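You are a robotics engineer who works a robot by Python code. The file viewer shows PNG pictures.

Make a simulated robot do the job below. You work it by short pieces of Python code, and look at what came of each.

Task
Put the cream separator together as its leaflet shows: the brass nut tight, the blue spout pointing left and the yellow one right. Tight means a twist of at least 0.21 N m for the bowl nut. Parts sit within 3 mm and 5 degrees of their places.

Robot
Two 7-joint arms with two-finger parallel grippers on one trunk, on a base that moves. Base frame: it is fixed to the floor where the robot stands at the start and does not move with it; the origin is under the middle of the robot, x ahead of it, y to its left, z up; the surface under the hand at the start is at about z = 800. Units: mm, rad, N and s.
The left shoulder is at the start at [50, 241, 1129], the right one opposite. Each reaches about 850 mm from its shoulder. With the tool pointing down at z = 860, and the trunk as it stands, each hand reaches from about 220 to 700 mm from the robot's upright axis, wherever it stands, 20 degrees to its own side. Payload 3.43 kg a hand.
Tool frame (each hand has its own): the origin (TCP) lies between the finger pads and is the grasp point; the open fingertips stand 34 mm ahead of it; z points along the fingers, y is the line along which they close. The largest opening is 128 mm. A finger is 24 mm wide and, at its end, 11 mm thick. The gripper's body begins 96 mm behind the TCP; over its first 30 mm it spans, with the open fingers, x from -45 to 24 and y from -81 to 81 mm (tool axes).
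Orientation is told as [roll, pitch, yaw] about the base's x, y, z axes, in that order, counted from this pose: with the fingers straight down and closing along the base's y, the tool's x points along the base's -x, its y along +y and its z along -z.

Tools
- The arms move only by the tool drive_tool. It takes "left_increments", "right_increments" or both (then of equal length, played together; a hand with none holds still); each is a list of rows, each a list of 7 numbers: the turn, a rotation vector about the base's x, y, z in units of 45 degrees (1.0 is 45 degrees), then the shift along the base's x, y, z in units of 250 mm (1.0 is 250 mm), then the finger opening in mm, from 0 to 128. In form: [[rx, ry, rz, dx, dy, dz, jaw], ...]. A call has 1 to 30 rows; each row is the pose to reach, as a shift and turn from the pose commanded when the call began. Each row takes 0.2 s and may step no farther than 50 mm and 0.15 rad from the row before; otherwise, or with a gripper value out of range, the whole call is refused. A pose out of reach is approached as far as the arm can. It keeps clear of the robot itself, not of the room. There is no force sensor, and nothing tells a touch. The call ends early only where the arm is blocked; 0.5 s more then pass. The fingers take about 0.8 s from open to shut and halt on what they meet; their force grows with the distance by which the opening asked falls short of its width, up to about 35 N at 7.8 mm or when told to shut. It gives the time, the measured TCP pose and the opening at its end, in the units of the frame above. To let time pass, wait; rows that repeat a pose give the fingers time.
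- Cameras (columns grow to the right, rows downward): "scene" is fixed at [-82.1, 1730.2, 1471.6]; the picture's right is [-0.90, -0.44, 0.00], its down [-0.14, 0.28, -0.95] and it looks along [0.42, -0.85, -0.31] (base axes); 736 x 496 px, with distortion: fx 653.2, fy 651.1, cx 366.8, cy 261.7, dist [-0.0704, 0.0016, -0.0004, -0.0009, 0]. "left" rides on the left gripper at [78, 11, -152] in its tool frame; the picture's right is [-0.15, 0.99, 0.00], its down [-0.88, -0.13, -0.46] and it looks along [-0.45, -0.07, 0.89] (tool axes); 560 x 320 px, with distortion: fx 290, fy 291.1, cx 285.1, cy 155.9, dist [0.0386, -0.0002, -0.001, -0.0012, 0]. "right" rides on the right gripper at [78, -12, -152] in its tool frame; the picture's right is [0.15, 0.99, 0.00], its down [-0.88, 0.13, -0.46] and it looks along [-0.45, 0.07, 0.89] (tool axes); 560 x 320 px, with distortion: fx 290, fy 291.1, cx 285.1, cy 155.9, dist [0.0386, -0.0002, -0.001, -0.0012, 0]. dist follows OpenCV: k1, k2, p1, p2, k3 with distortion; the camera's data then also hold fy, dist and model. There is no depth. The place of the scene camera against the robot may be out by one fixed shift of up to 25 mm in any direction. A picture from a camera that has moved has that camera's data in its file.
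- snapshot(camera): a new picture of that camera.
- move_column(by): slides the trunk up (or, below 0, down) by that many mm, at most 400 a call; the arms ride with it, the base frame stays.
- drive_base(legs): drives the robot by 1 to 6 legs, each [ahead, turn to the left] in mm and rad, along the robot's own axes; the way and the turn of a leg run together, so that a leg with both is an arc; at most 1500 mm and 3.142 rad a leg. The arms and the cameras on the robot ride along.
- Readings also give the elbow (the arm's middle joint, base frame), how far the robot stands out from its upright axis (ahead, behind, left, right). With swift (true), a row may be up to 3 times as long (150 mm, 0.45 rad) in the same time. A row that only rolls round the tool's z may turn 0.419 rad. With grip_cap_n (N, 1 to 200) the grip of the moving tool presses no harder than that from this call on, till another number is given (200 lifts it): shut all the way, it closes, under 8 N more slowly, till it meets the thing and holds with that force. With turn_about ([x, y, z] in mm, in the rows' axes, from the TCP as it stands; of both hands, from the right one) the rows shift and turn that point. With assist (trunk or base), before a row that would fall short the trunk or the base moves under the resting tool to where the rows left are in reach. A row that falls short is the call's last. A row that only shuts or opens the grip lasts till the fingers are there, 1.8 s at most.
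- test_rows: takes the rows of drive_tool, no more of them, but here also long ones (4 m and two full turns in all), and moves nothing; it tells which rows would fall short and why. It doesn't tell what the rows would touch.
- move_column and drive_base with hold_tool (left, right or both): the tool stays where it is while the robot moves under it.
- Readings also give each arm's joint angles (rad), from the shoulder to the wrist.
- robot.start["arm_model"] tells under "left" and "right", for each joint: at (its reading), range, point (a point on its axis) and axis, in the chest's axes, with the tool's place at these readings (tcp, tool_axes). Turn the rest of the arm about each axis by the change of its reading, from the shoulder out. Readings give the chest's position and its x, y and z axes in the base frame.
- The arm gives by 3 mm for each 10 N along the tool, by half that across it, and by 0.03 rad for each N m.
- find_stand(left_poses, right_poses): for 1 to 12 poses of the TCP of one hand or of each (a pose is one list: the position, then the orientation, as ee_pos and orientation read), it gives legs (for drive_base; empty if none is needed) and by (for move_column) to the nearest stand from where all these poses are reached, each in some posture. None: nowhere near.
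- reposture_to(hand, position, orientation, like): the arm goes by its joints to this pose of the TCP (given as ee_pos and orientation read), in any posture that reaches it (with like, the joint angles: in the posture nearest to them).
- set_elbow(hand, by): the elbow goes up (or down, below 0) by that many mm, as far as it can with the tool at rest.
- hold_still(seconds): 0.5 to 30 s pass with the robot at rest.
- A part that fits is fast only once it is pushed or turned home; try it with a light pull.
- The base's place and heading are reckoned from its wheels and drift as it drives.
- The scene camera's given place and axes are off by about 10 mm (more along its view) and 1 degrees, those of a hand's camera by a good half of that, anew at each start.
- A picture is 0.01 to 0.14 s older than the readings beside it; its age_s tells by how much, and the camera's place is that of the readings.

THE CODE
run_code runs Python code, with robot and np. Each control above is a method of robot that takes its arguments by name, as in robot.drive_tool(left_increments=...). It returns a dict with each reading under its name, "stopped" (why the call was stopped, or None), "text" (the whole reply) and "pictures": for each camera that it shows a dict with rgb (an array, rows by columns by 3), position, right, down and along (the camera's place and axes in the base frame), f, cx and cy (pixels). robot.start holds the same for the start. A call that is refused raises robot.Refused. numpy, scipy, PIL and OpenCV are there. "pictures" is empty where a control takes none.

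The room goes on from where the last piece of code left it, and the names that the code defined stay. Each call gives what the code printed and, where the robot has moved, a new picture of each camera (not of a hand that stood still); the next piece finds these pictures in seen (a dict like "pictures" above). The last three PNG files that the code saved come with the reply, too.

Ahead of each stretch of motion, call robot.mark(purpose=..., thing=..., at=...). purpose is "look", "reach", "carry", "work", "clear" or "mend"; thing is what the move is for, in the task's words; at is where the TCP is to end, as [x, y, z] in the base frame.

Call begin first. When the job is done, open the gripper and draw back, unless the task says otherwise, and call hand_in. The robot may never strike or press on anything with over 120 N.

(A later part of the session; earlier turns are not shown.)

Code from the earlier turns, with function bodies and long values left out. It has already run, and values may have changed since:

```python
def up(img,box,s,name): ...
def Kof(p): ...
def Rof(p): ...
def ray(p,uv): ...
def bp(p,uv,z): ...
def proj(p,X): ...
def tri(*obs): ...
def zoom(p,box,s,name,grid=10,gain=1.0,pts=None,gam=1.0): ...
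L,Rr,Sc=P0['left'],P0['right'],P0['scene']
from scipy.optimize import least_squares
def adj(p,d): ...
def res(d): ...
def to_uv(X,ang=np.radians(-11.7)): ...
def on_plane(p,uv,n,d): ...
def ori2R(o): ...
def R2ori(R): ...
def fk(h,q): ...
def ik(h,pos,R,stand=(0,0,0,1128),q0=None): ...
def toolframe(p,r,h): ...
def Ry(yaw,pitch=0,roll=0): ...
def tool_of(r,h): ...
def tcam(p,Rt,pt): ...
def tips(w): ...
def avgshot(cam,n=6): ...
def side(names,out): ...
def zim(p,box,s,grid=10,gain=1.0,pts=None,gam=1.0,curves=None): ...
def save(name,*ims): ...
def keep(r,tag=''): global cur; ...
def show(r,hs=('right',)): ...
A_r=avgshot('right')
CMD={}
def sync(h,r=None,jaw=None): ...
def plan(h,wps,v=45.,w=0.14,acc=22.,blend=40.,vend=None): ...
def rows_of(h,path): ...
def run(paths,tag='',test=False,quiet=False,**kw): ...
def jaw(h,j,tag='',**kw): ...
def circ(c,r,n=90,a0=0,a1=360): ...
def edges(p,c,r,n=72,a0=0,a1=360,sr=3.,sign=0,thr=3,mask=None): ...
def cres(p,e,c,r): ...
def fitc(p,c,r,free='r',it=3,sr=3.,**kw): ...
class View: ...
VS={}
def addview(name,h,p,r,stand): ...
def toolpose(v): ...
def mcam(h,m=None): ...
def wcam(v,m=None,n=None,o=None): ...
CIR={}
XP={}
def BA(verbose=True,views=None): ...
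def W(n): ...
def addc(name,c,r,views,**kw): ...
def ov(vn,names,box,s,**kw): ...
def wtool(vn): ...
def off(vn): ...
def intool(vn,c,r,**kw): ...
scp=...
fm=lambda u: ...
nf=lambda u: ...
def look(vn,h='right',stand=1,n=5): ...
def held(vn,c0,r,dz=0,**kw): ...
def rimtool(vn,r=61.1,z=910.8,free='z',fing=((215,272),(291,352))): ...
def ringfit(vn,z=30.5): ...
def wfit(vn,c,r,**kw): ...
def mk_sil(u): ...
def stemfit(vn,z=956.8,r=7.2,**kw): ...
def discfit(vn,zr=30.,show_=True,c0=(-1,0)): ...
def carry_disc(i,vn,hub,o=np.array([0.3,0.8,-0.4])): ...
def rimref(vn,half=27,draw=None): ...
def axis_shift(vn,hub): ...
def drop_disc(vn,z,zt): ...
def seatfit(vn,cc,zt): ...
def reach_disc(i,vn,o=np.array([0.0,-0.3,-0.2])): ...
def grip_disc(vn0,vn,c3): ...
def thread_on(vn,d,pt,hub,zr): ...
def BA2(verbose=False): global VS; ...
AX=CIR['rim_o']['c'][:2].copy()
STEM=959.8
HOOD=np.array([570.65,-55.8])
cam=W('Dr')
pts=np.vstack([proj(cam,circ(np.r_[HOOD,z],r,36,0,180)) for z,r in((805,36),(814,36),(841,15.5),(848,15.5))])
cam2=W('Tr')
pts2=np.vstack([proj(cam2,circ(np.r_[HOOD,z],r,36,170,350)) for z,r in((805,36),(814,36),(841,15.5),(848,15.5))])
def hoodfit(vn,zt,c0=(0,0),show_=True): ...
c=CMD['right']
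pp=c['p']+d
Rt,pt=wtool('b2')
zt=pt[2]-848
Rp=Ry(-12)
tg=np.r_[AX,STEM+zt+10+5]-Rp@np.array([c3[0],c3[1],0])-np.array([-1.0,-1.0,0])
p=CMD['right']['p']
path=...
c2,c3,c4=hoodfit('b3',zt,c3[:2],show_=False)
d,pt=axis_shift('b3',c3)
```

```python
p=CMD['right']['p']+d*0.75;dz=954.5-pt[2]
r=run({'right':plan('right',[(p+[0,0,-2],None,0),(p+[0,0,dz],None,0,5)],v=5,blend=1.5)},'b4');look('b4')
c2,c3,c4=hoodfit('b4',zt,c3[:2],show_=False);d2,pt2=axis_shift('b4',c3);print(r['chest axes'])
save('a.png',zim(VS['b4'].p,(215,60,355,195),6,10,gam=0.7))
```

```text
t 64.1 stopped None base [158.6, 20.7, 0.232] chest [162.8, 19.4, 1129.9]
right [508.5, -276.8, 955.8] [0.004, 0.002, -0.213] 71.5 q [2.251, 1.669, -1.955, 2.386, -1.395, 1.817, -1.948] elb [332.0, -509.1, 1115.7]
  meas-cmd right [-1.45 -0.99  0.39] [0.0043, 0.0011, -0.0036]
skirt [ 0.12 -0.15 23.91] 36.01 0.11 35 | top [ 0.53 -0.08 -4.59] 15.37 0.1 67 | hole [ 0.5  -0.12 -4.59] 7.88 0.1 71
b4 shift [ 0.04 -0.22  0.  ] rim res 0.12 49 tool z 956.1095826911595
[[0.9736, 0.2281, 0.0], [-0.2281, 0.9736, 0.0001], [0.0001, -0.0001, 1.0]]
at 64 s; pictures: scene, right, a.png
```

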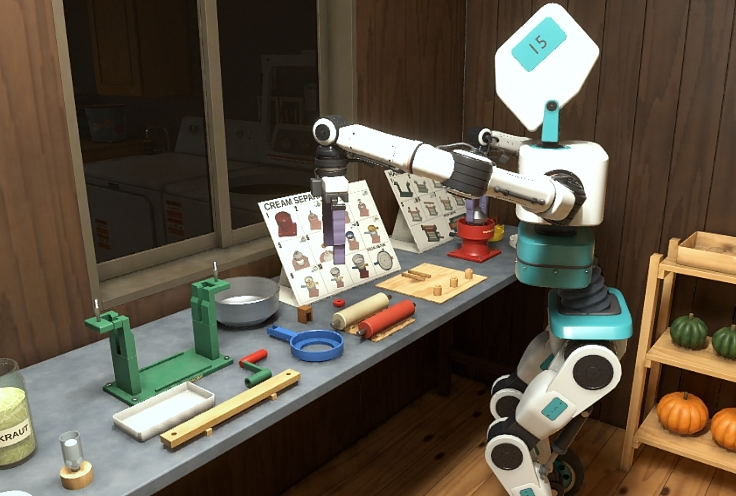

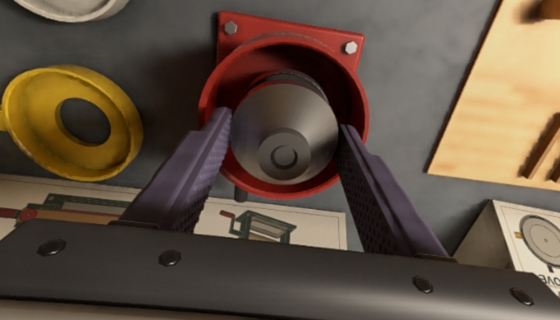

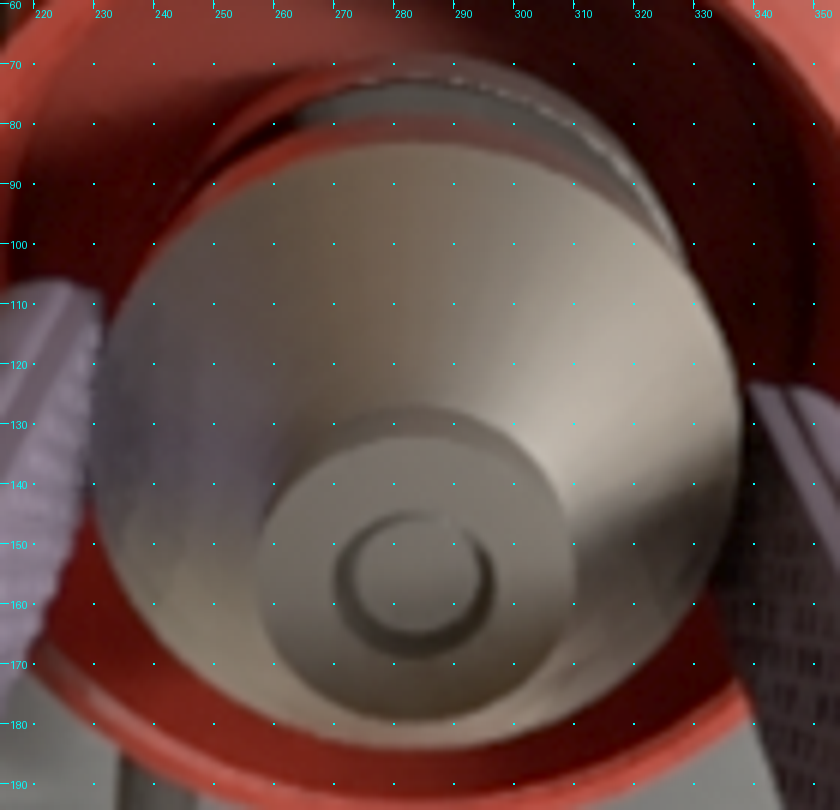

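```python
p=CMD['right']['p'].copy();p[2]=938.0
r=run({'right':plan('right',[(p,None,0)],v=6)},'b5');look('b5')
c2,c3,c4=hoodfit('b5',zt,c3[:2],show_=False);d2,pt2=axis_shift('b5',c3);print(r['chest axes'],'hood top',pt2[2]-zt)
save('a.png',zim(VS['b5'].p,(215,60,355,195),7,10,gam=0.7))
```

```text
t 65.2 stopped None base [158.6, 20.7, 0.232] chest [161.1, 20.0, 1130.5]
right [508.8, -276.1, 942.3] [0.002, 0.001, -0.213] 71.5 q [2.211, 1.686, -1.976, 2.398, -1.443, 1.778, -1.96] elb [326.4, -506.8, 1114.4]
  meas-cmd right [-1.15 -0.29  4.3 ] [0.0022, 0.0006, -0.0036]
skirt [ 0.17 -0.24 23.91] 35.94 0.08 35 | top [ 0.53 -0.07 -4.59] 15.34 0.1 66 | hole [ 0.77 -0.09 -4.59] 7.75 0.19 30
b5 shift [ 1.93 -1.26  0.  ] rim res 0.5 32 tool z 941.9291496108162
[[0.9737, 0.228, 0.0006], [-0.228, 0.9737, -0.0006], [-0.0008, 0.0005, 1.0]] hood top 946.5142775359013
at 65 s; pictures: scene, right, a.png
```

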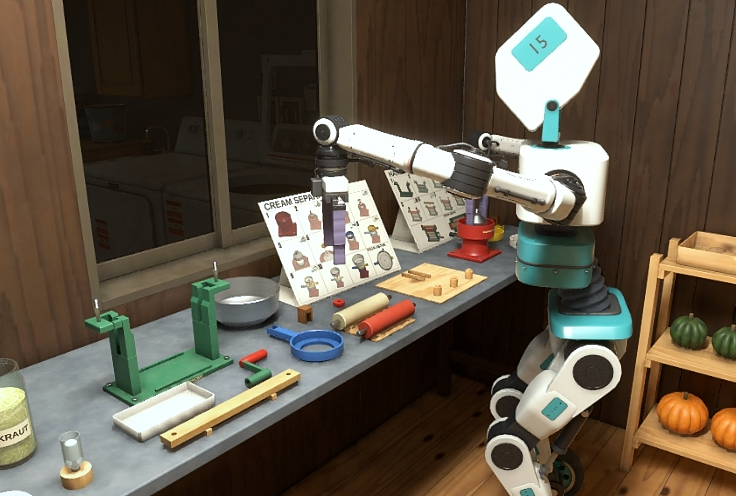

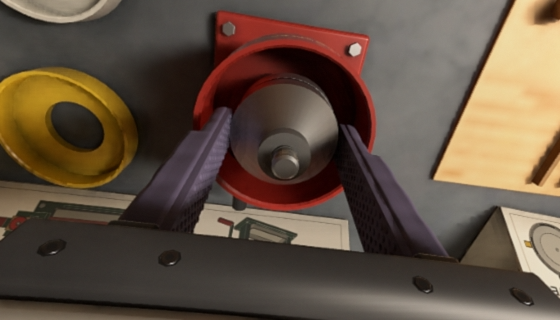

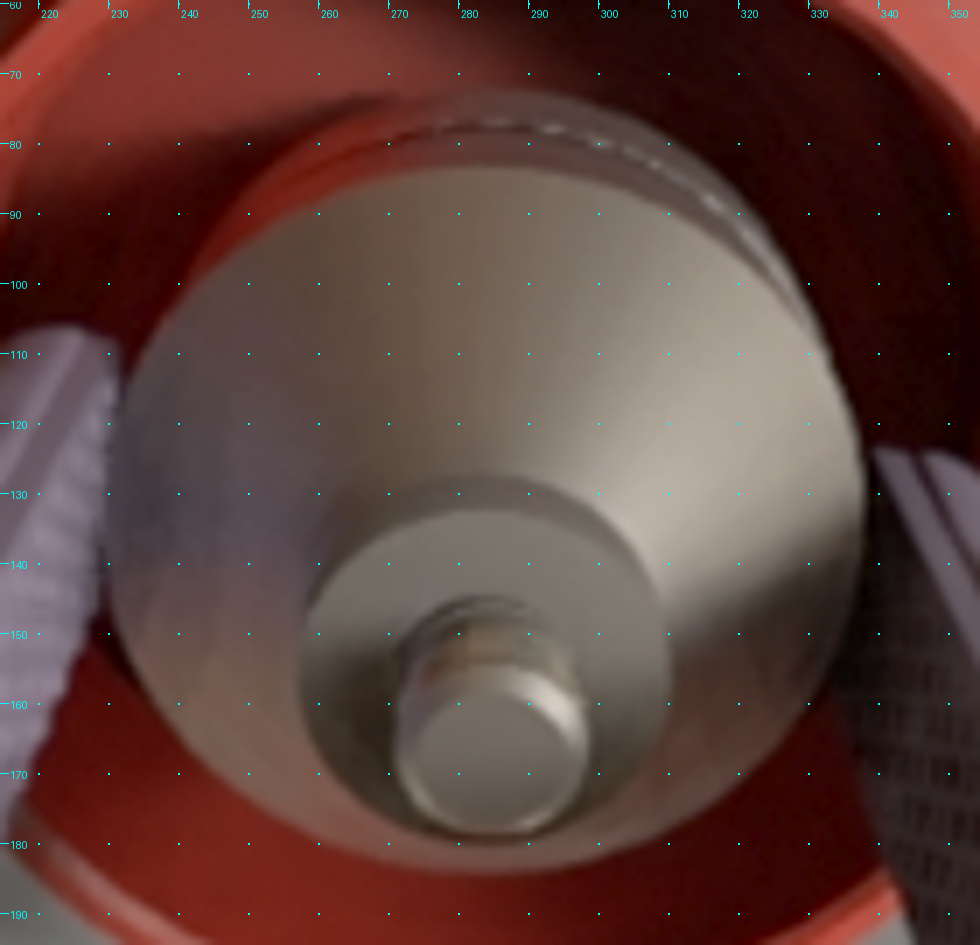

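```python
ANG=np.radians(-12.1)
def uvz(X): return to_uv(X,ANG)
def xyz(u,v,z): c,s=np.cos(ANG),np.sin(ANG);return np.array([u*c-v*s,u*s+v*c,z])
cam=W('Ar')
cc,rr,e,m=fitc(cam,(828,-149,808),16,free='r',sign=-1,thr=1);print('nut',cc,rr,m,uvz(cc))
print('sep foot back',uvz(bp(cam,(240.3,172.5),803)),'front',uvz(XP['leaf_br']))
# right edge of separator leaflet: planes from two views
def edgeplane(cam,a,b):
    r=ray(cam,[a,b]);n=np.cross(r[0],r[1]);n/=np.linalg.norm(n);return n,n@cam['position']
n1,d1=edgeplane(W('Ar'),(296.7,104.8),(264,180));n2,d2=edgeplane(W('Al'),(99.3,81),(27,169.5))
for z in(805,930,1062):
    X=np.linalg.solve(np.array([n1,n2,[0,0,1]]),[d1,d2,z]);print('sep edge',uvz(X))
Xs=np.array([XP[k] for k in scp]);us=np.array(list(scp.values()));dsc=least_squares(res,np.zeros(6)).x;Sc2=adj(Sc,dsc)
n1,d1=edgeplane(W('0r'),(259.3,185.3),(246,238));n2,d2=edgeplane(Sc2,(419.5,252.3),(383.5,169.5))
for z in(803,930,1062):
    X=np.linalg.solve(np.array([n1,n2,[0,0,1]]),[d1,d2,z]);print('wr edge',uvz(X))
print('back',uvz(bp(cam,[(200,203),(235,207)],803)))
save('a.png',zim(A_r,(120,60,310,250),6,10,gam=0.5,pts=e))
```

```text
nut [ 829.44 -148.26  808.  ] 15.95474960462587 0.09903619583449755 [842.09  28.9  808.  ]
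sep foot back [846.89  99.64 803.  ] front [654.76 115.02 805.38]
sep edge [654.11 115.09 805.  ]
sep edge [727.25 110.14 930.  ]
sep edge [ 804.48  104.91 1062.  ]
wr edge [704.21 -61.   803.  ]
wr edge [776.44 -60.28 930.  ]
wr edge [ 851.51  -59.53 1062.  ]
back [[967.17  63.11 803.  ]
 [933.25 135.06 803.  ]]
at 65 s; pictures: a.png
```

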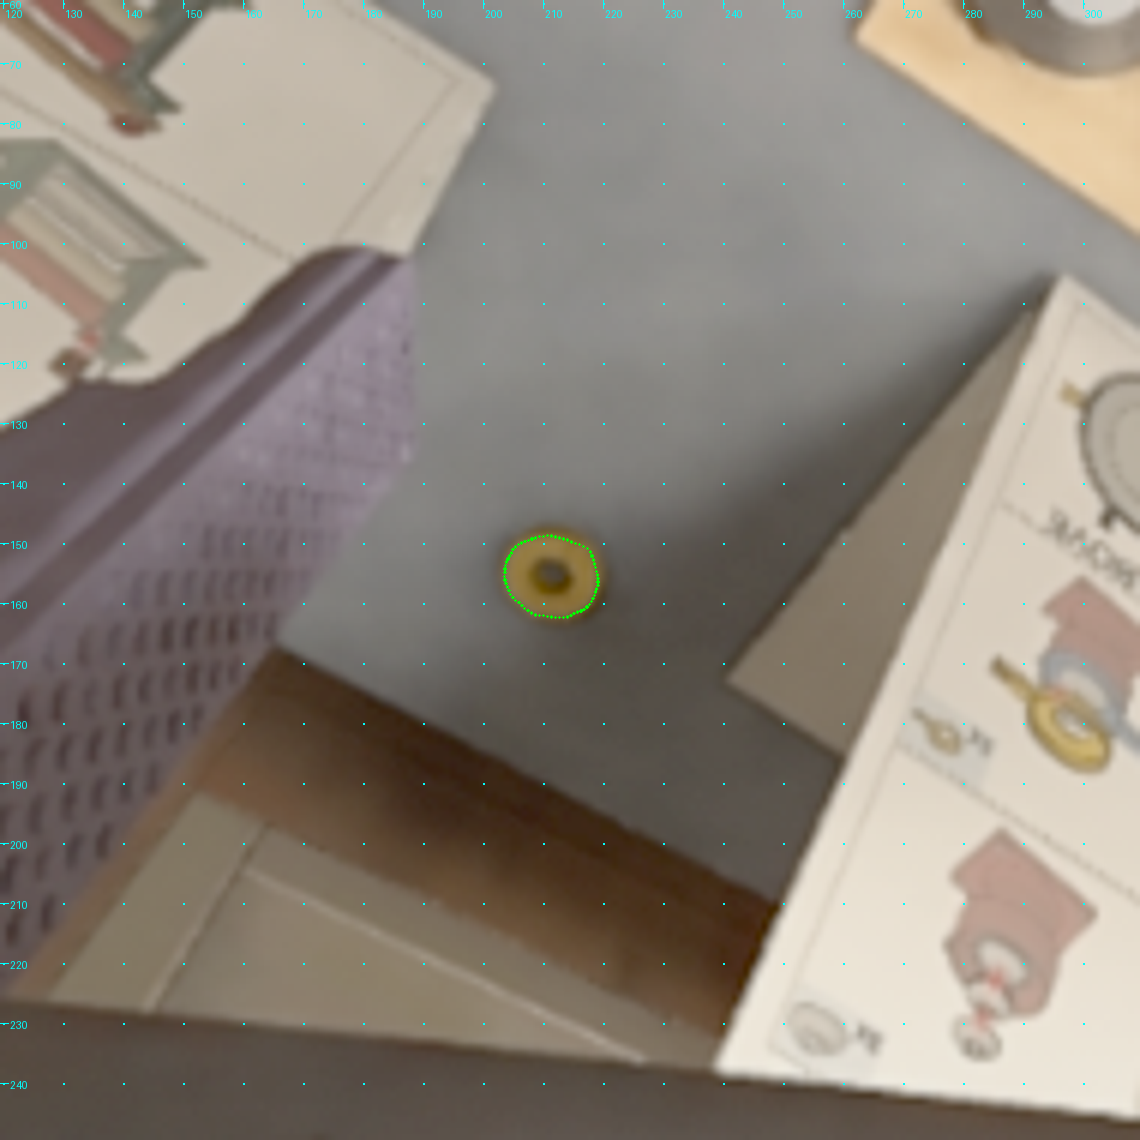

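```python
robot.mark(purpose='clear',thing='bowl hood',at=[510,-276,1012])
c=CMD['right'];p=c['p']+[0,0,4]
r=run({'right':[(p,c['R'],0),(p,c['R'],81)]},'b6')
tg=xyz(840,25,888)
robot.mark(purpose='reach',thing='brass nut',at=[828,-148,839])
path=plan('right',[(np.r_[p[:2],1020],None,81),(xyz(590,20,1010),Ry(-12.1),50),(xyz(690,22,965),None,50),(tg,None,50,32)],blend=[25,70,50])
run({'right':path},test=True)
print(np.array([uvz(a[0]) for a in path]))
for a in path[-6::2]+path[-1:]:
    q,e=ik('right',a[0],a[1],(162,20,0.23,1129),q0=np.array(cur['right_joint angles']));print(q,e)
```

```text
t 66.1 stopped None base [158.6, 20.7, 0.232] chest [162.1, 18.9, 1129.8]
right [509.0, -276.3, 942.3] [0.002, 0.001, -0.213] 80.3 q [2.211, 1.686, -1.97, 2.398, -1.442, 1.78, -1.958] elb [326.4, -506.8, 1114.4]
  meas-cmd right [-0.95 -0.49  0.3 ] [0.0022, 0.0006, -0.0036]
15 rows: every row is in reach
[[ 556.44 -162.79  952.56]
 [ 556.44 -162.79  984.23]
 [ 559.73 -144.88 1018.49]
 [ 567.68 -101.58 1016.65]
 [ 575.63  -58.29 1014.28]
 [ 587.14  -16.08 1010.28]
 [ 614.77   15.05  998.7 ]
 [ 654.25   21.28  981.06]
 [ 692.71   22.05  962.98]
 [ 721.26   22.63  948.89]
 [ 749.17   23.18  934.63]
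 [ 777.05   23.74  920.31]
 [ 804.93   24.3   906.  ]
 [ 830.61   24.81  892.82]
 [ 840.     25.    888.  ]]
[ 1.91  0.83 -1.87  1.6  -1.35  1.51 -1.97] 0.001996994853988521
[ 1.81  0.74 -1.87  1.33 -1.37  1.48 -2.14] 0.003018997451567322
[ 1.71  0.61 -1.86  1.   -1.36  1.45 -2.34] 0.005247106689767507
[ 1.69  0.58 -1.86  0.93 -1.36  1.45 -2.38] 0.005986580183494257
at 66 s; pictures: scene, right
```

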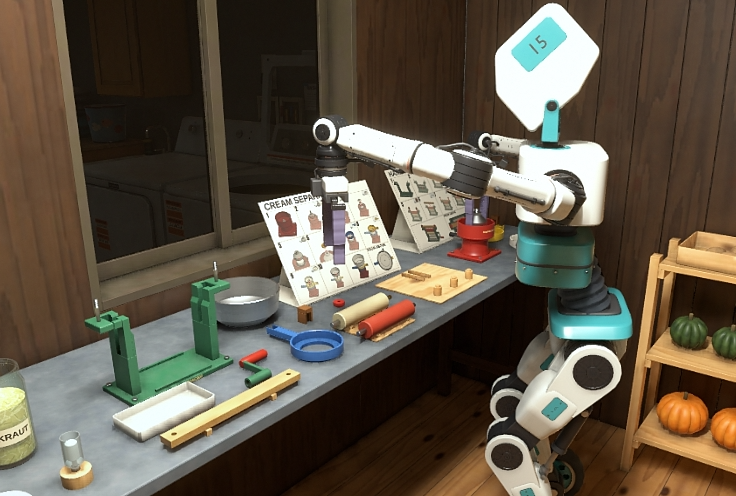

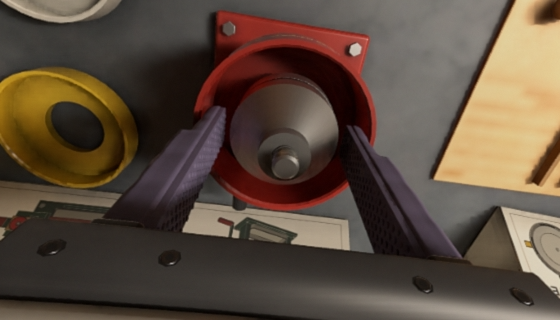

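```python
r=run({'right':path},'n1');p=look('n1');print(off('n1')[0],uvz(wtool('n1')[1]))
cam=W('n1')
save('a.png',zim(p,(235,55,335,150),11,5,gam=0.7,pts=proj(cam,circ((828.4,-148.6,812),16,24))))
```

```text
t 69.6 stopped None base [158.6, 20.7, 0.232] chest [162.1, 18.9, 1130.0]
right [823.9, -151.7, 886.6] [0.002, 0.002, -0.213] 50.5 q [1.738, 0.572, -1.977, 0.944, -1.269, 1.405, -2.381] elb [563.4, -290.5, 1166.3]
  meas-cmd right [-2.68 -0.06 -1.4 ] [0.0024, 0.0015, -0.0018]
[-2.37 -0.57 -1.15] [837.8   23.95 886.85]
at 70 s; pictures: scene, right, a.png
```

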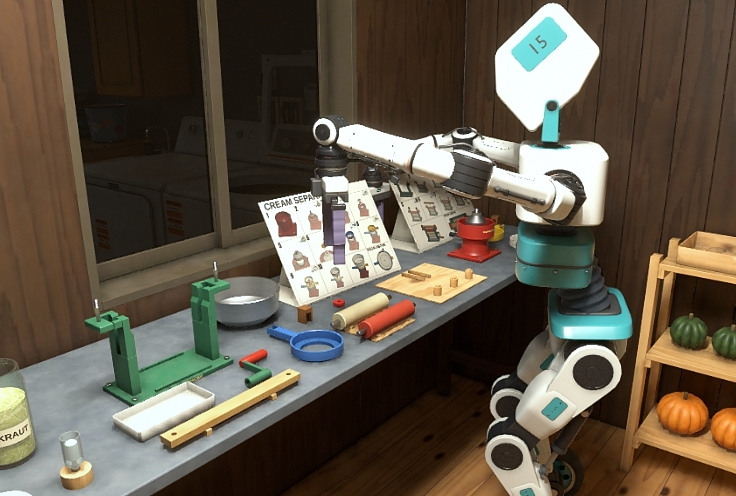

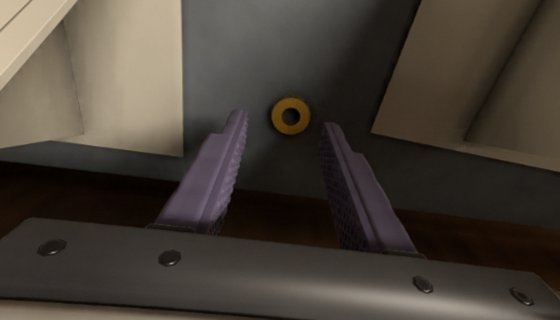

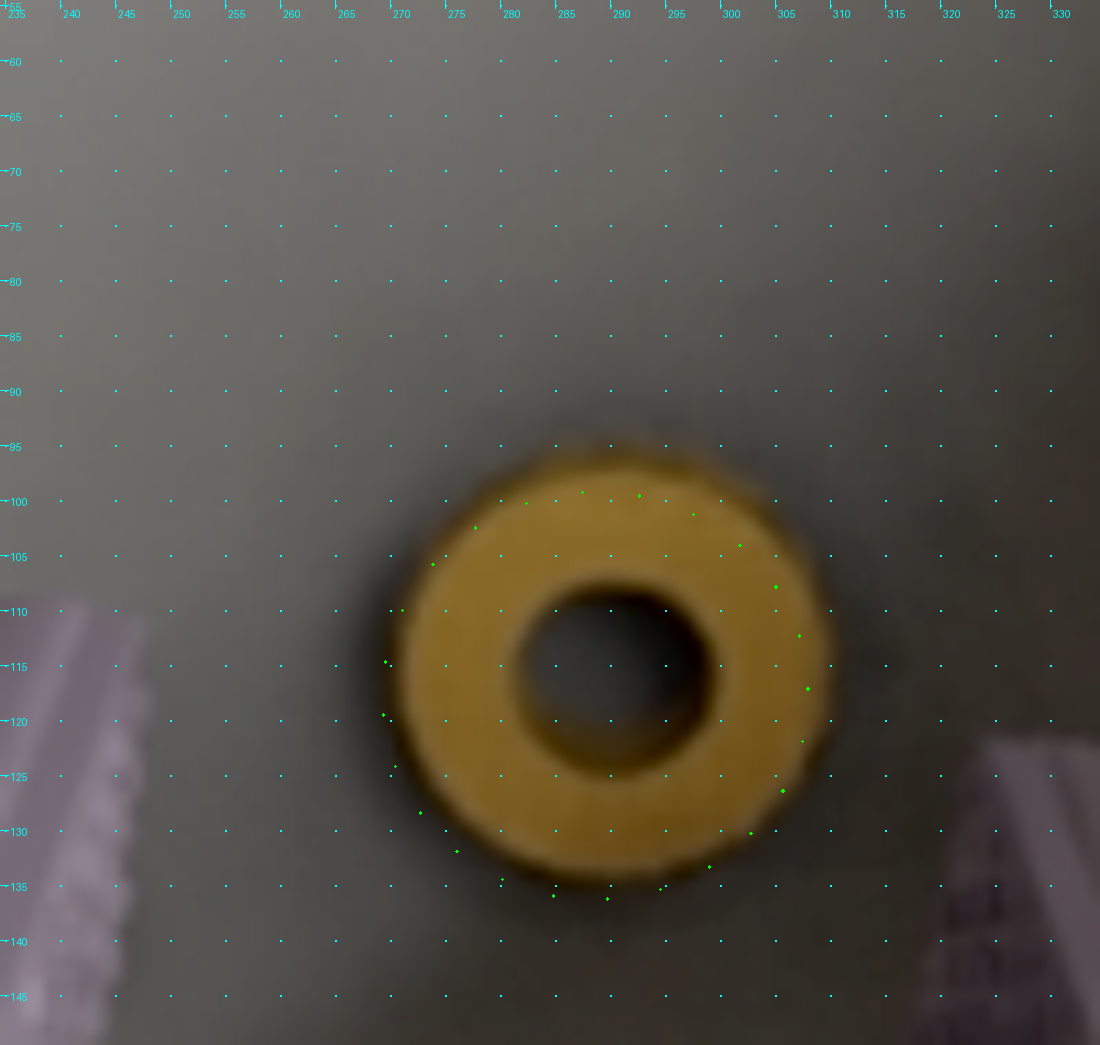

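```python
print(tri((W('n1'),(290.3,116.2)),(W('Ar'),(211.3,155.5)),(W('0l'),(171.7,238.9))))
print('foot',tri((W('n1'),(371.3,133.3)),(W('Ar'),(240.3,172.5))))
cam=W('n1')
for z in(810,813,816):
    a=fitc(cam,(828,-147,z),16,free='r',sign=-1,thr=1,sr=3,a0=-110,a1=90);b=fitc(cam,(828,-147,z),7.5,free='r',sign=1,thr=1,sr=3);print(z,a[0],a[1],b[0],b[1],b[3])
print(uvz(bp(cam,[(371.3,133.3),(183.3,156),(183,0),(421,0)],803)))
save('a.png',zim(VS['n1'].p,(150,0,450,230),4,20,gam=0.6),zim(VS['0l'].p,(155,225,190,255),14,5,gam=0.6))
```

```text
(array([ 827.35, -147.86,  809.93]), [array([-0.9,  0. ]), array([ 0.4, -0.1]), array([0.1, 0.2])])
foot (array([845.9 , -79.79, 810.15]), [array([-0.9, -1.2]), array([0.1, 0.6])])
810 [ 827.21 -147.04  810.  ] 15.983121416601792 [ 827.48 -147.06  810.  ] 7.736516526180009 0.011649019897103246
813 [ 826.18 -147.04  813.  ] 15.78527839728935 [ 826.46 -147.07  813.  ] 7.640192728602929 0.021630799109313655
816 [ 825.17 -147.03  816.  ] 15.558943294019548 [ 825.42 -147.06  816.  ] 7.53699666181917 0.011112815994698842
[[847.34 103.03 803.  ]
 [893.99 -60.46 803.  ]
 [768.57 -58.75 803.  ]
 [743.85 108.93 803.  ]]
at 70 s; pictures: a.png
```

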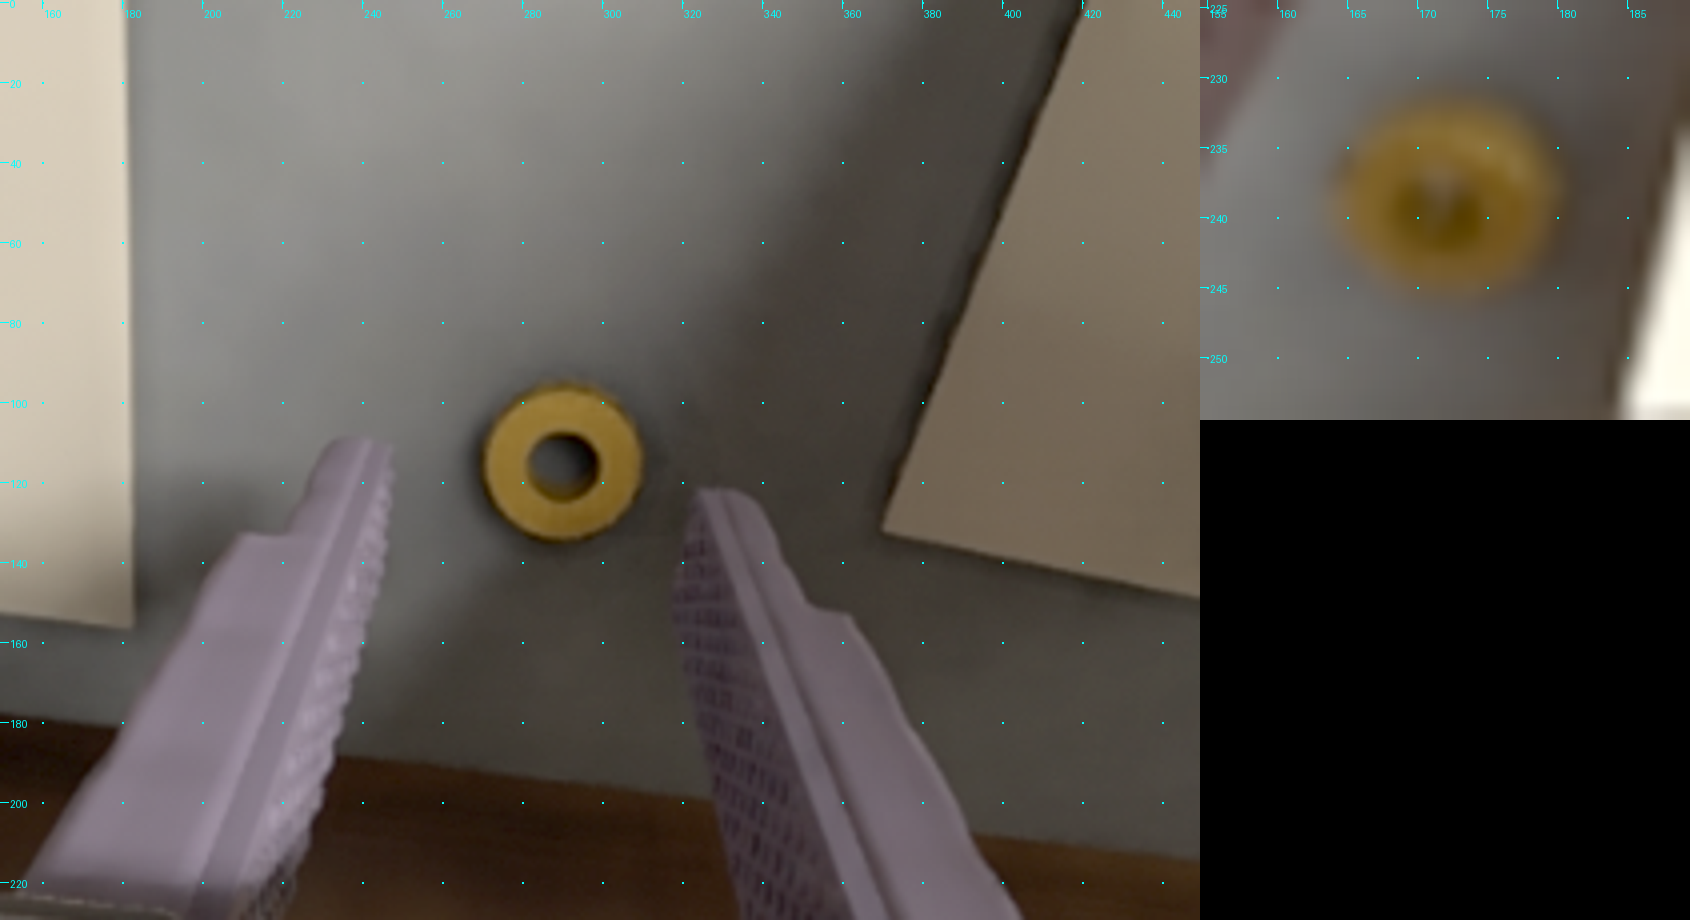

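```python
o=off('n1')[0];tg=np.array([826.6,-147.0,839.5])-o*[0.8,0.8,1]
path=plan('right',[(tg+[0,0,28],None,44),(tg,None,44,16)],v=25,blend=12)
path=[(a,b,44) for a,b,c in path]
r=run({'right':path},'n2');p=look('n2');print(off('n2')[0],r['chest axes'])
def nutfit(vn,z,c0=(0,0),show_=True):
    b=intool(vn,(c0[0],c0[1],z),7.7,free='r',sign=1,thr=1,sr=4);a=intool(vn,(b[0][0],b[0][1],z),15.85,free='r',sign=-1,thr=1,sr=2,mask=lambda u:u[1]>150 or u[1]<122)
    print('hole',b[0],round(b[1],3),round(b[3],2),'| outer',a[0],round(a[1],2),round(a[3],2))
    if show_:save('a.png',zim(VS[vn].p,(235,90,335,175),11,5,gam=0.6,pts=np.vstack([a[2],b[2]])))
    return b[0],b[1]
Rt,pt=wtool('n2');print(pt)
for z in(810,813):c,rr=nutfit('n2',pt[2]-z)
```

```text
t 70.8 stopped None base [158.6, 20.7, 0.232] chest [162.2, 18.9, 1130.0]
right [830.4, -148.2, 839.9] [-0.002, 0.001, -0.211] 44.4 q [1.642, 0.534, -1.974, 0.88, -1.283, 1.333, -2.402] elb [568.1, -280.8, 1141.5]
  meas-cmd right [ 1.91 -1.65 -0.75] [-0.0017, 0.0014, 0.0002]
[ 1.83 -1.6  -0.9 ] [[0.9736, 0.2281, 0.0], [-0.2281, 0.9736, 0.0], [0.0, 0.0, 1.0]]
[ 830.33 -148.14  839.76]
hole [ 1.7   0.74 29.76] 7.828 0.1 | outer [ 1.73  0.81 29.76] 15.86 0.09
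hole [ 2.91  0.55 26.76] 7.703 0.1 | outer [ 2.93  0.61 26.76] 15.6 0.1
at 71 s; pictures: scene, right, a.png
```

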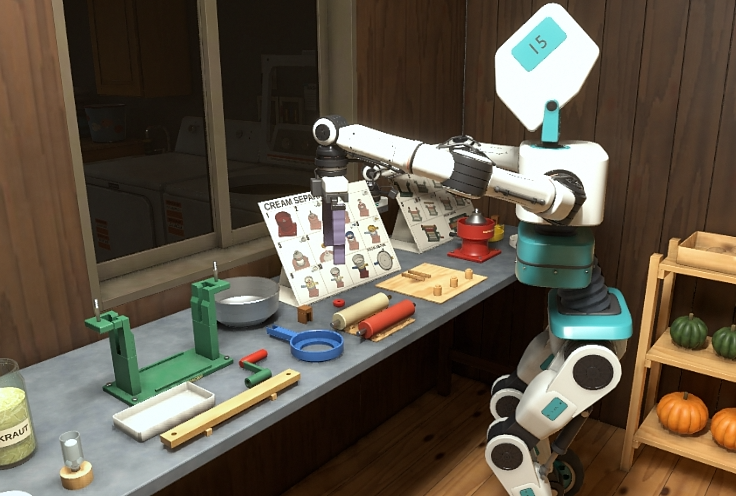

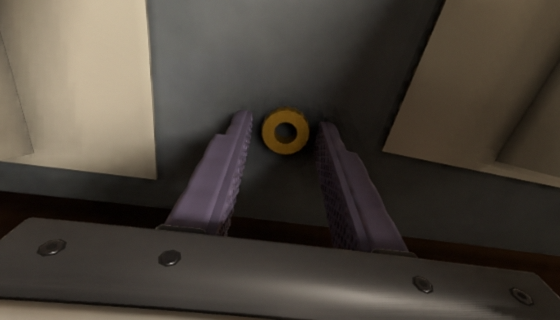

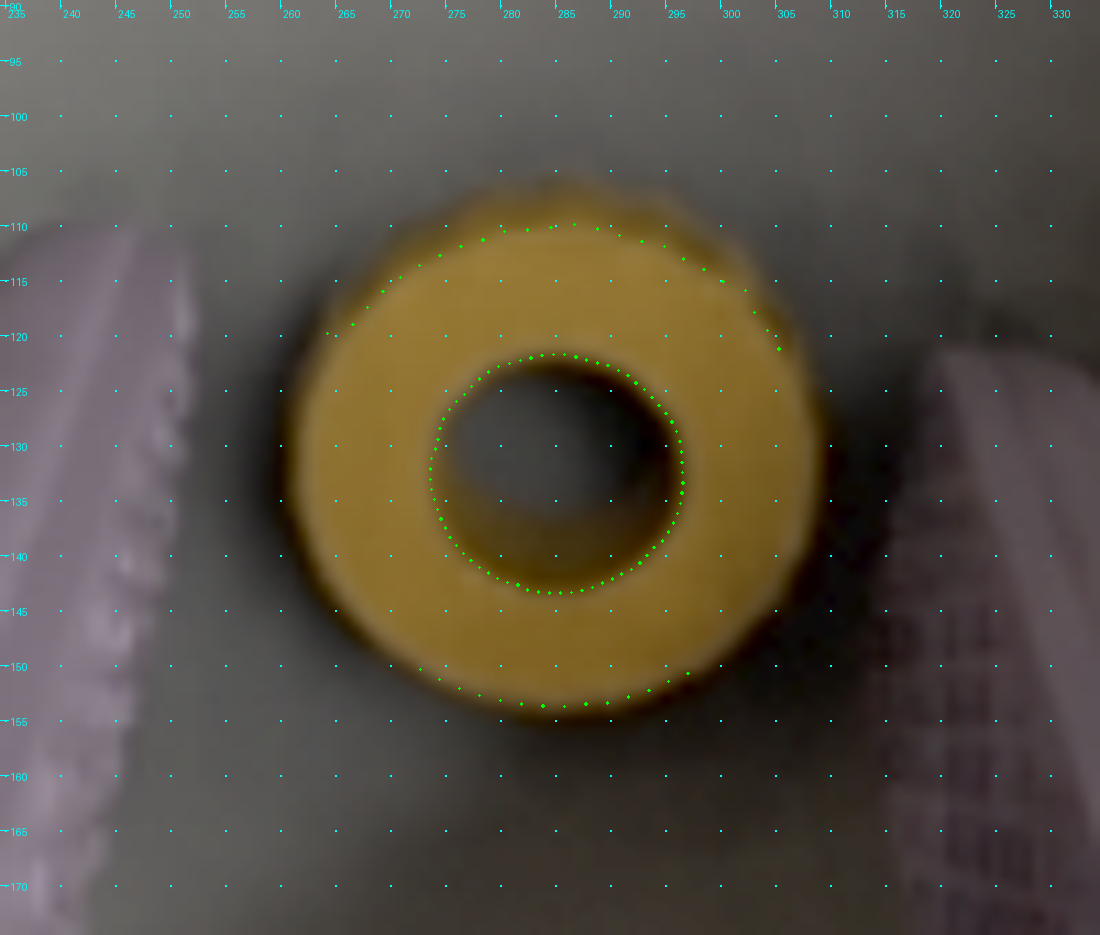

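```python
c=CMD['right'];d=Rt@np.array([2.6,0.4,0]);d[2]=-0.8;pp=c['p']+d
r=run({'right':[(pp,c['R'],44),(pp,c['R'],0)]},'n3',grip_cap_n=200);look('n3');Rt,pt=wtool('n3');print(pt,r['chest axes'])
zn=pt[2]-813;cn,rr=nutfit('n3',zn)
```

```text
t 71.8 stopped None base [158.6, 20.7, 0.232] chest [162.2, 18.9, 1129.9]
right [827.2, -145.9, 840.3] [-0.002, 0.001, -0.211] 31.7 q [1.648, 0.543, -1.976, 0.906, -1.286, 1.33, -2.386] elb [566.1, -280.7, 1142.2]
  meas-cmd right [ 1.17 -0.29  0.45] [-0.0017, 0.0014, 0.0002]
[ 826.63 -145.67  840.4 ] [[0.9736, 0.2281, 0.0], [-0.2281, 0.9736, 0.0], [0.0, 0.0, 1.0]]
hole [-0.66 -0.09 27.4 ] 7.74 0.05 | outer [-0.69 -0.07 27.4 ] 15.68 0.1
at 72 s; pictures: scene, right, a.png
```

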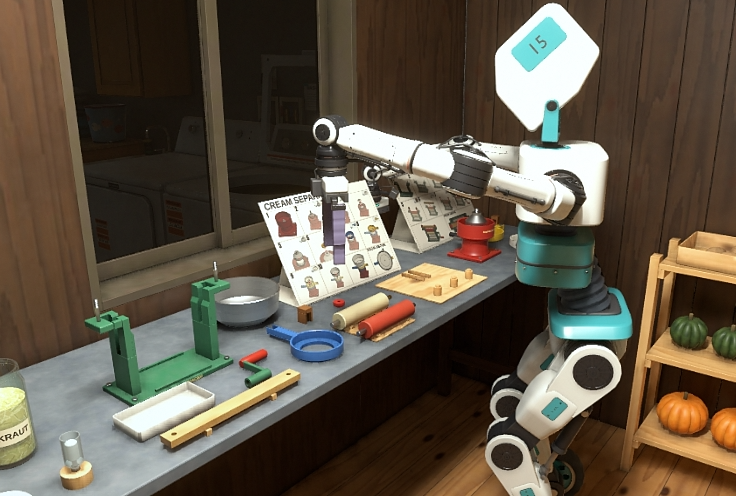

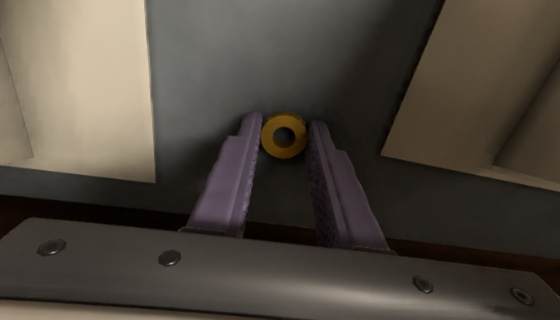

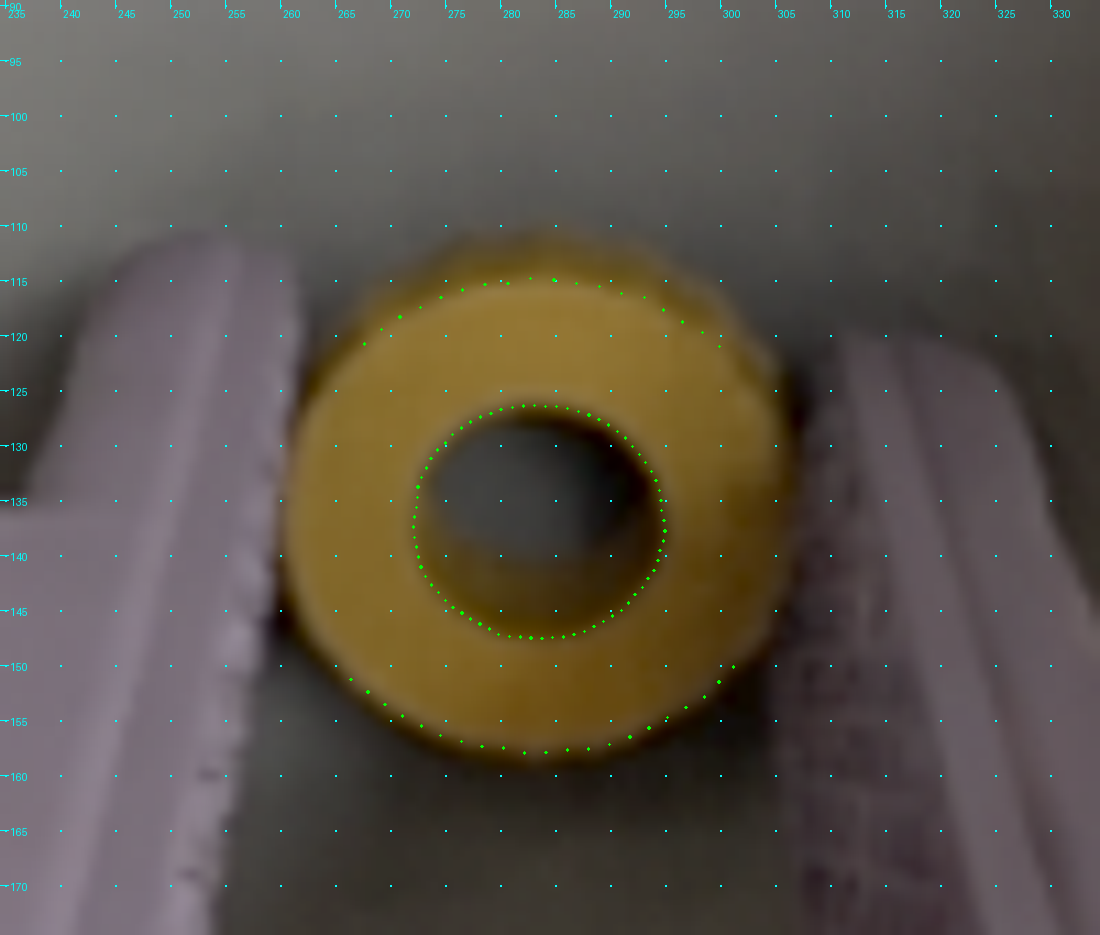

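```python
YW=42.;Rp=Ry(YW)
tg=np.r_[AX,STEM+zn+10.5+6]-Rp@np.array([cn[0],cn[1],0])-np.array([-0.3,-0.6,0])
robot.mark(purpose='carry',thing='brass nut',at=[AX[0],AX[1],996])
p=CMD['right']['p']
path=plan('right',[(xyz(836,25,885),None,0,25),(xyz(690,22,965),None,0,36),(xyz(600,18,1005),Ry(-10),0),(np.r_[tg[:2],1022],Rp,0),(tg,None,0,15)],blend=[22,50,60,14])
run({'right':path},test=True)
print(np.array([np.r_[uvz(a[0]),np.degrees(R2ori(a[1])[2])] for a in path]))
```

```text
19 rows: every row is in reach
[[ 837.71   29.49  849.92  -12.1 ]
 [ 835.44   26.56  873.25  -12.1 ]
 [ 821.63   24.76  892.48  -12.1 ]
 [ 792.81   24.11  908.67  -12.1 ]
 [ 762.47   23.49  925.29  -12.1 ]
 [ 732.14   22.87  941.91  -12.1 ]
 [ 701.54   22.09  958.05  -12.1 ]
 [ 664.47   20.82  976.13  -11.41]
 [ 625.46   15.93  993.64  -10.64]
 [ 599.38   -6.53 1004.92   -8.12]
 [ 591.41  -22.31 1008.24   -0.41]
 [ 585.34  -42.2  1010.65    7.3 ]
 [ 578.81  -69.04 1013.17   15.01]
 [ 572.28  -95.87 1015.69   22.71]
 [ 565.74 -122.7  1018.22   30.42]
 [ 559.51 -148.29 1020.62   37.77]
 [ 558.58 -152.11 1020.83   42.  ]
 [ 556.06 -162.47 1012.96   42.  ]
 [ 555.93 -163.   1003.7    42.  ]]
at 72 s; pictures: scene
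```

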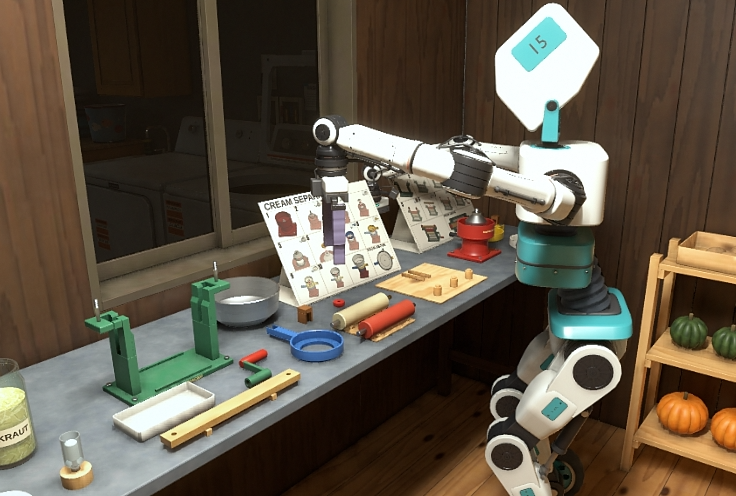

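```python
r=run({'right':path},'n4');p=look('n4');print(off('n4'))
cn,rr=nutfit('n4',zn,cn[:2],show_=False)
cam=W('n4')
cc,rr,e,m=fitc(cam,np.r_[AX,914.84],60.85,free='',n=160,sr=3.5,mask=lambda u:(u[0]>335 and 60<u[1]<135) or (u[0]<232 and 50<u[1]<130) or (u[1]>160 and 268<u[0]<298));print('rim',cc,m,len(e))
c3,rr,e3,m=fitc(cam,np.r_[AX,946.5],15.4,free='',sr=3,mask=lambda u:u[1]<116);print('hood top',c3,m,len(e3))
Rt,pt=wtool('n4');print('nut',pt+Rt@(cn+[0,0,8]))
save('a.png',zim(p,(195,10,375,190),7,10,gam=0.7,pts=np.vstack([e,e3])))
```

```text
t 76.0 stopped None base [158.6, 20.7, 0.232] chest [162.3, 18.9, 1129.8]
right [509.9, -275.9, 1002.5] [0.006, 0.0, 0.732] 31.7 q [2.278, 1.607, -1.812, 2.33, -1.25, 1.918, -2.861] elb [345.7, -503.2, 1131.3]
  meas-cmd right [ 0.49  0.01 -1.2 ] [0.0045, 0.004, -0.001]
(array([ 0.91,  0.62, -0.75]), array([ 0., -0., -0.]))
hole [-0.62 -0.24 27.4 ] 7.705 0.1 | outer [-0.89 -0.13 27.4 ] 15.62 0.11
rim [ 509.3  -279.08  914.84] 0.42694786961670406 53
hood top [ 510.33 -277.22  946.5 ] 0.18659299230078868 22
nut [ 510.97 -274.91  967.55]
at 76 s; pictures: scene, right, a.png
```

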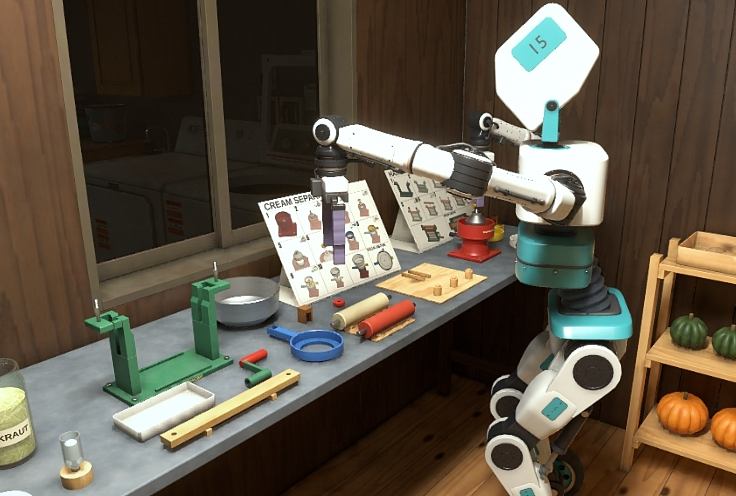

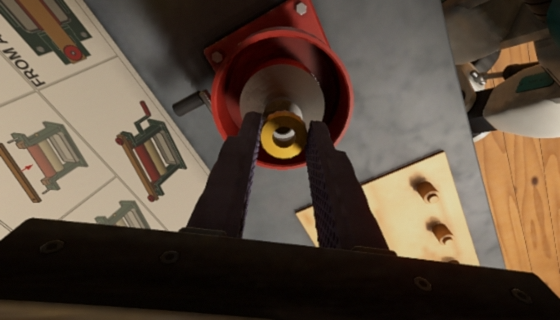

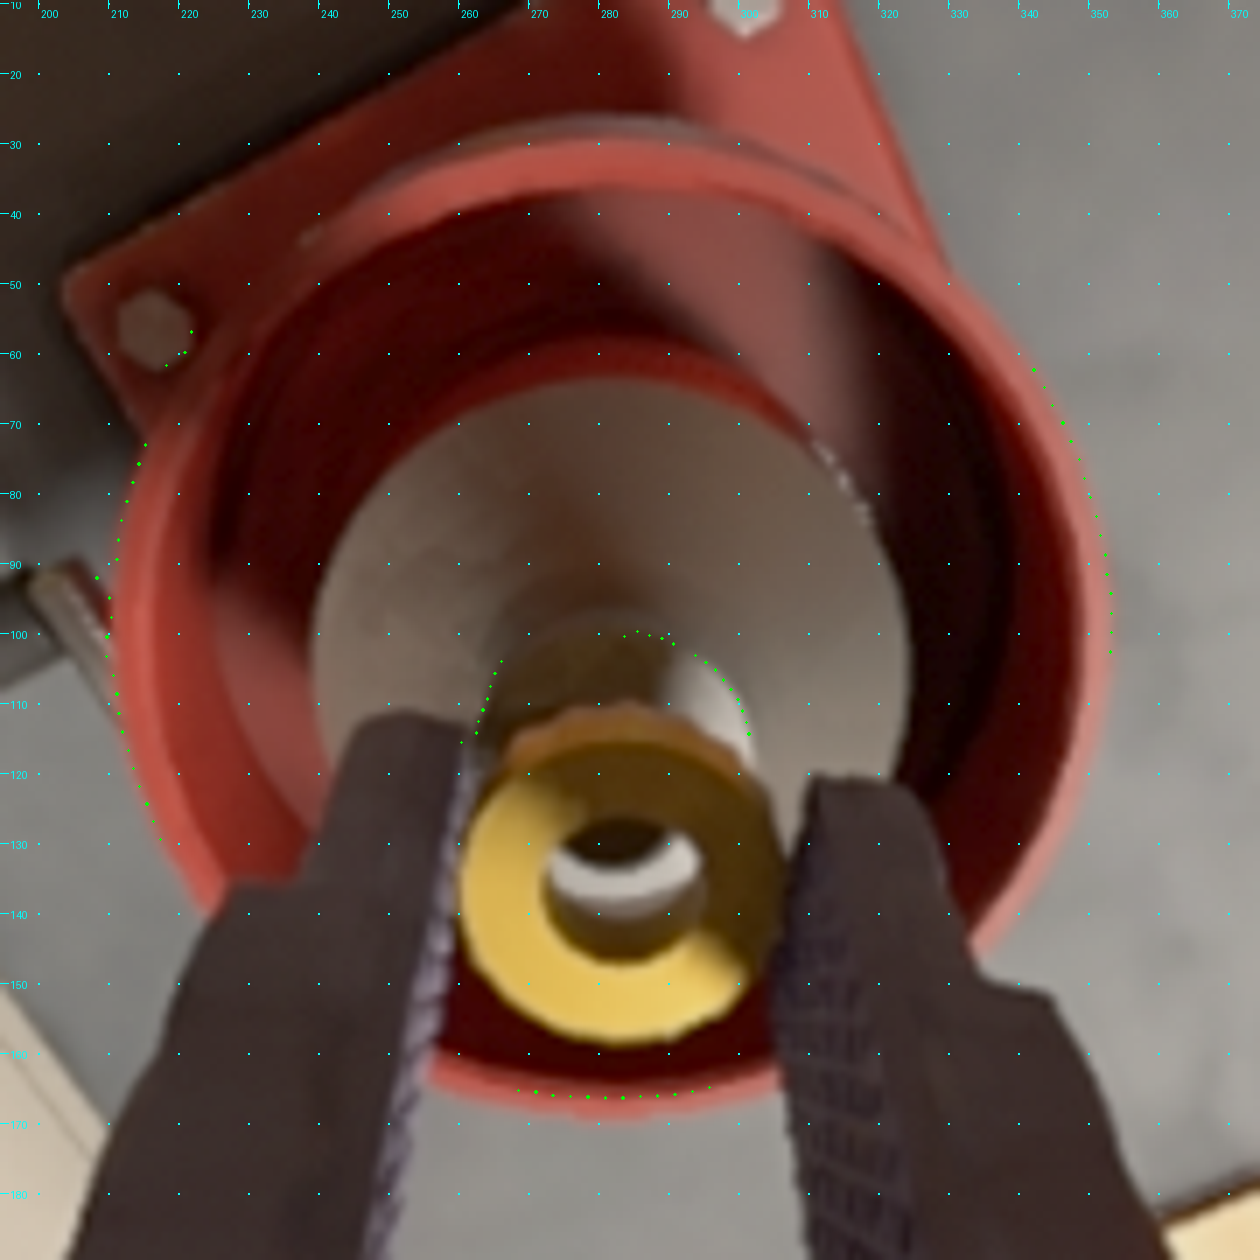

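```python
def redcam(vn):
    cam=dict(W(vn));img=VS[vn].p['rgb'].astype(float);red=(img[...,0]-img[...,1])/(img.sum(2)+15)
    cam['rgb']=np.repeat((red*400)[...,None],3,2);return cam
def axis_est(vn,draw=False):
    cam=W(vn);pc=redcam(vn)
    c1,rr,e1,m1=fitc(pc,np.r_[AX,914.84],60.85,free='r',n=200,sr=4,sign=-1,thr=8,mask=lambda u:u[1]>70 and not(u[1]>128 and (215<u[0]<258 or 304<u[0]<345)))
    c2,r2,e2,m2=fitc(cam,np.r_[c1[:2],918],35.95,free='r',n=120,sr=2,sign=-1,thr=2,mask=lambda u:u[1]<116)
    print(vn,'rim',c1,round(rr,2),round(m1,2),len(e1),'skirt',c2,round(r2,2),round(m2,2),len(e2))
    if draw: save('a.png',zim(VS[vn].p,(185,10,385,200),6,10,gam=0.7,pts=np.vstack([e1,e2])))
    return c1,c2
c1,c2=axis_est('n4',True)
for vn in('b6x',):pass
print(axis_est('b5'),axis_est('b4'))
```

```text
n4 rim [ 510.7  -276.74  914.84] 60.81 0.15 78 skirt [ 510.52 -277.27  918.  ] 36.02 0.09 66
b5 rim [ 509.73 -276.37  914.84] 61.36 0.18 76 skirt [ 509.97 -276.22  918.  ] 36.45 0.09 41
b4 rim [ 508.62 -277.01  914.84] 61.09 0.18 76 skirt [ 509.48 -276.28  918.  ] 36.31 0.19 31
(array([ 509.73, -276.37,  914.84]), array([ 509.97, -276.22,  918.  ])) (array([ 508.62, -277.01,  914.84]), array([ 509.48, -276.28,  918.  ]))
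at 76 s; pictures: a.png
```

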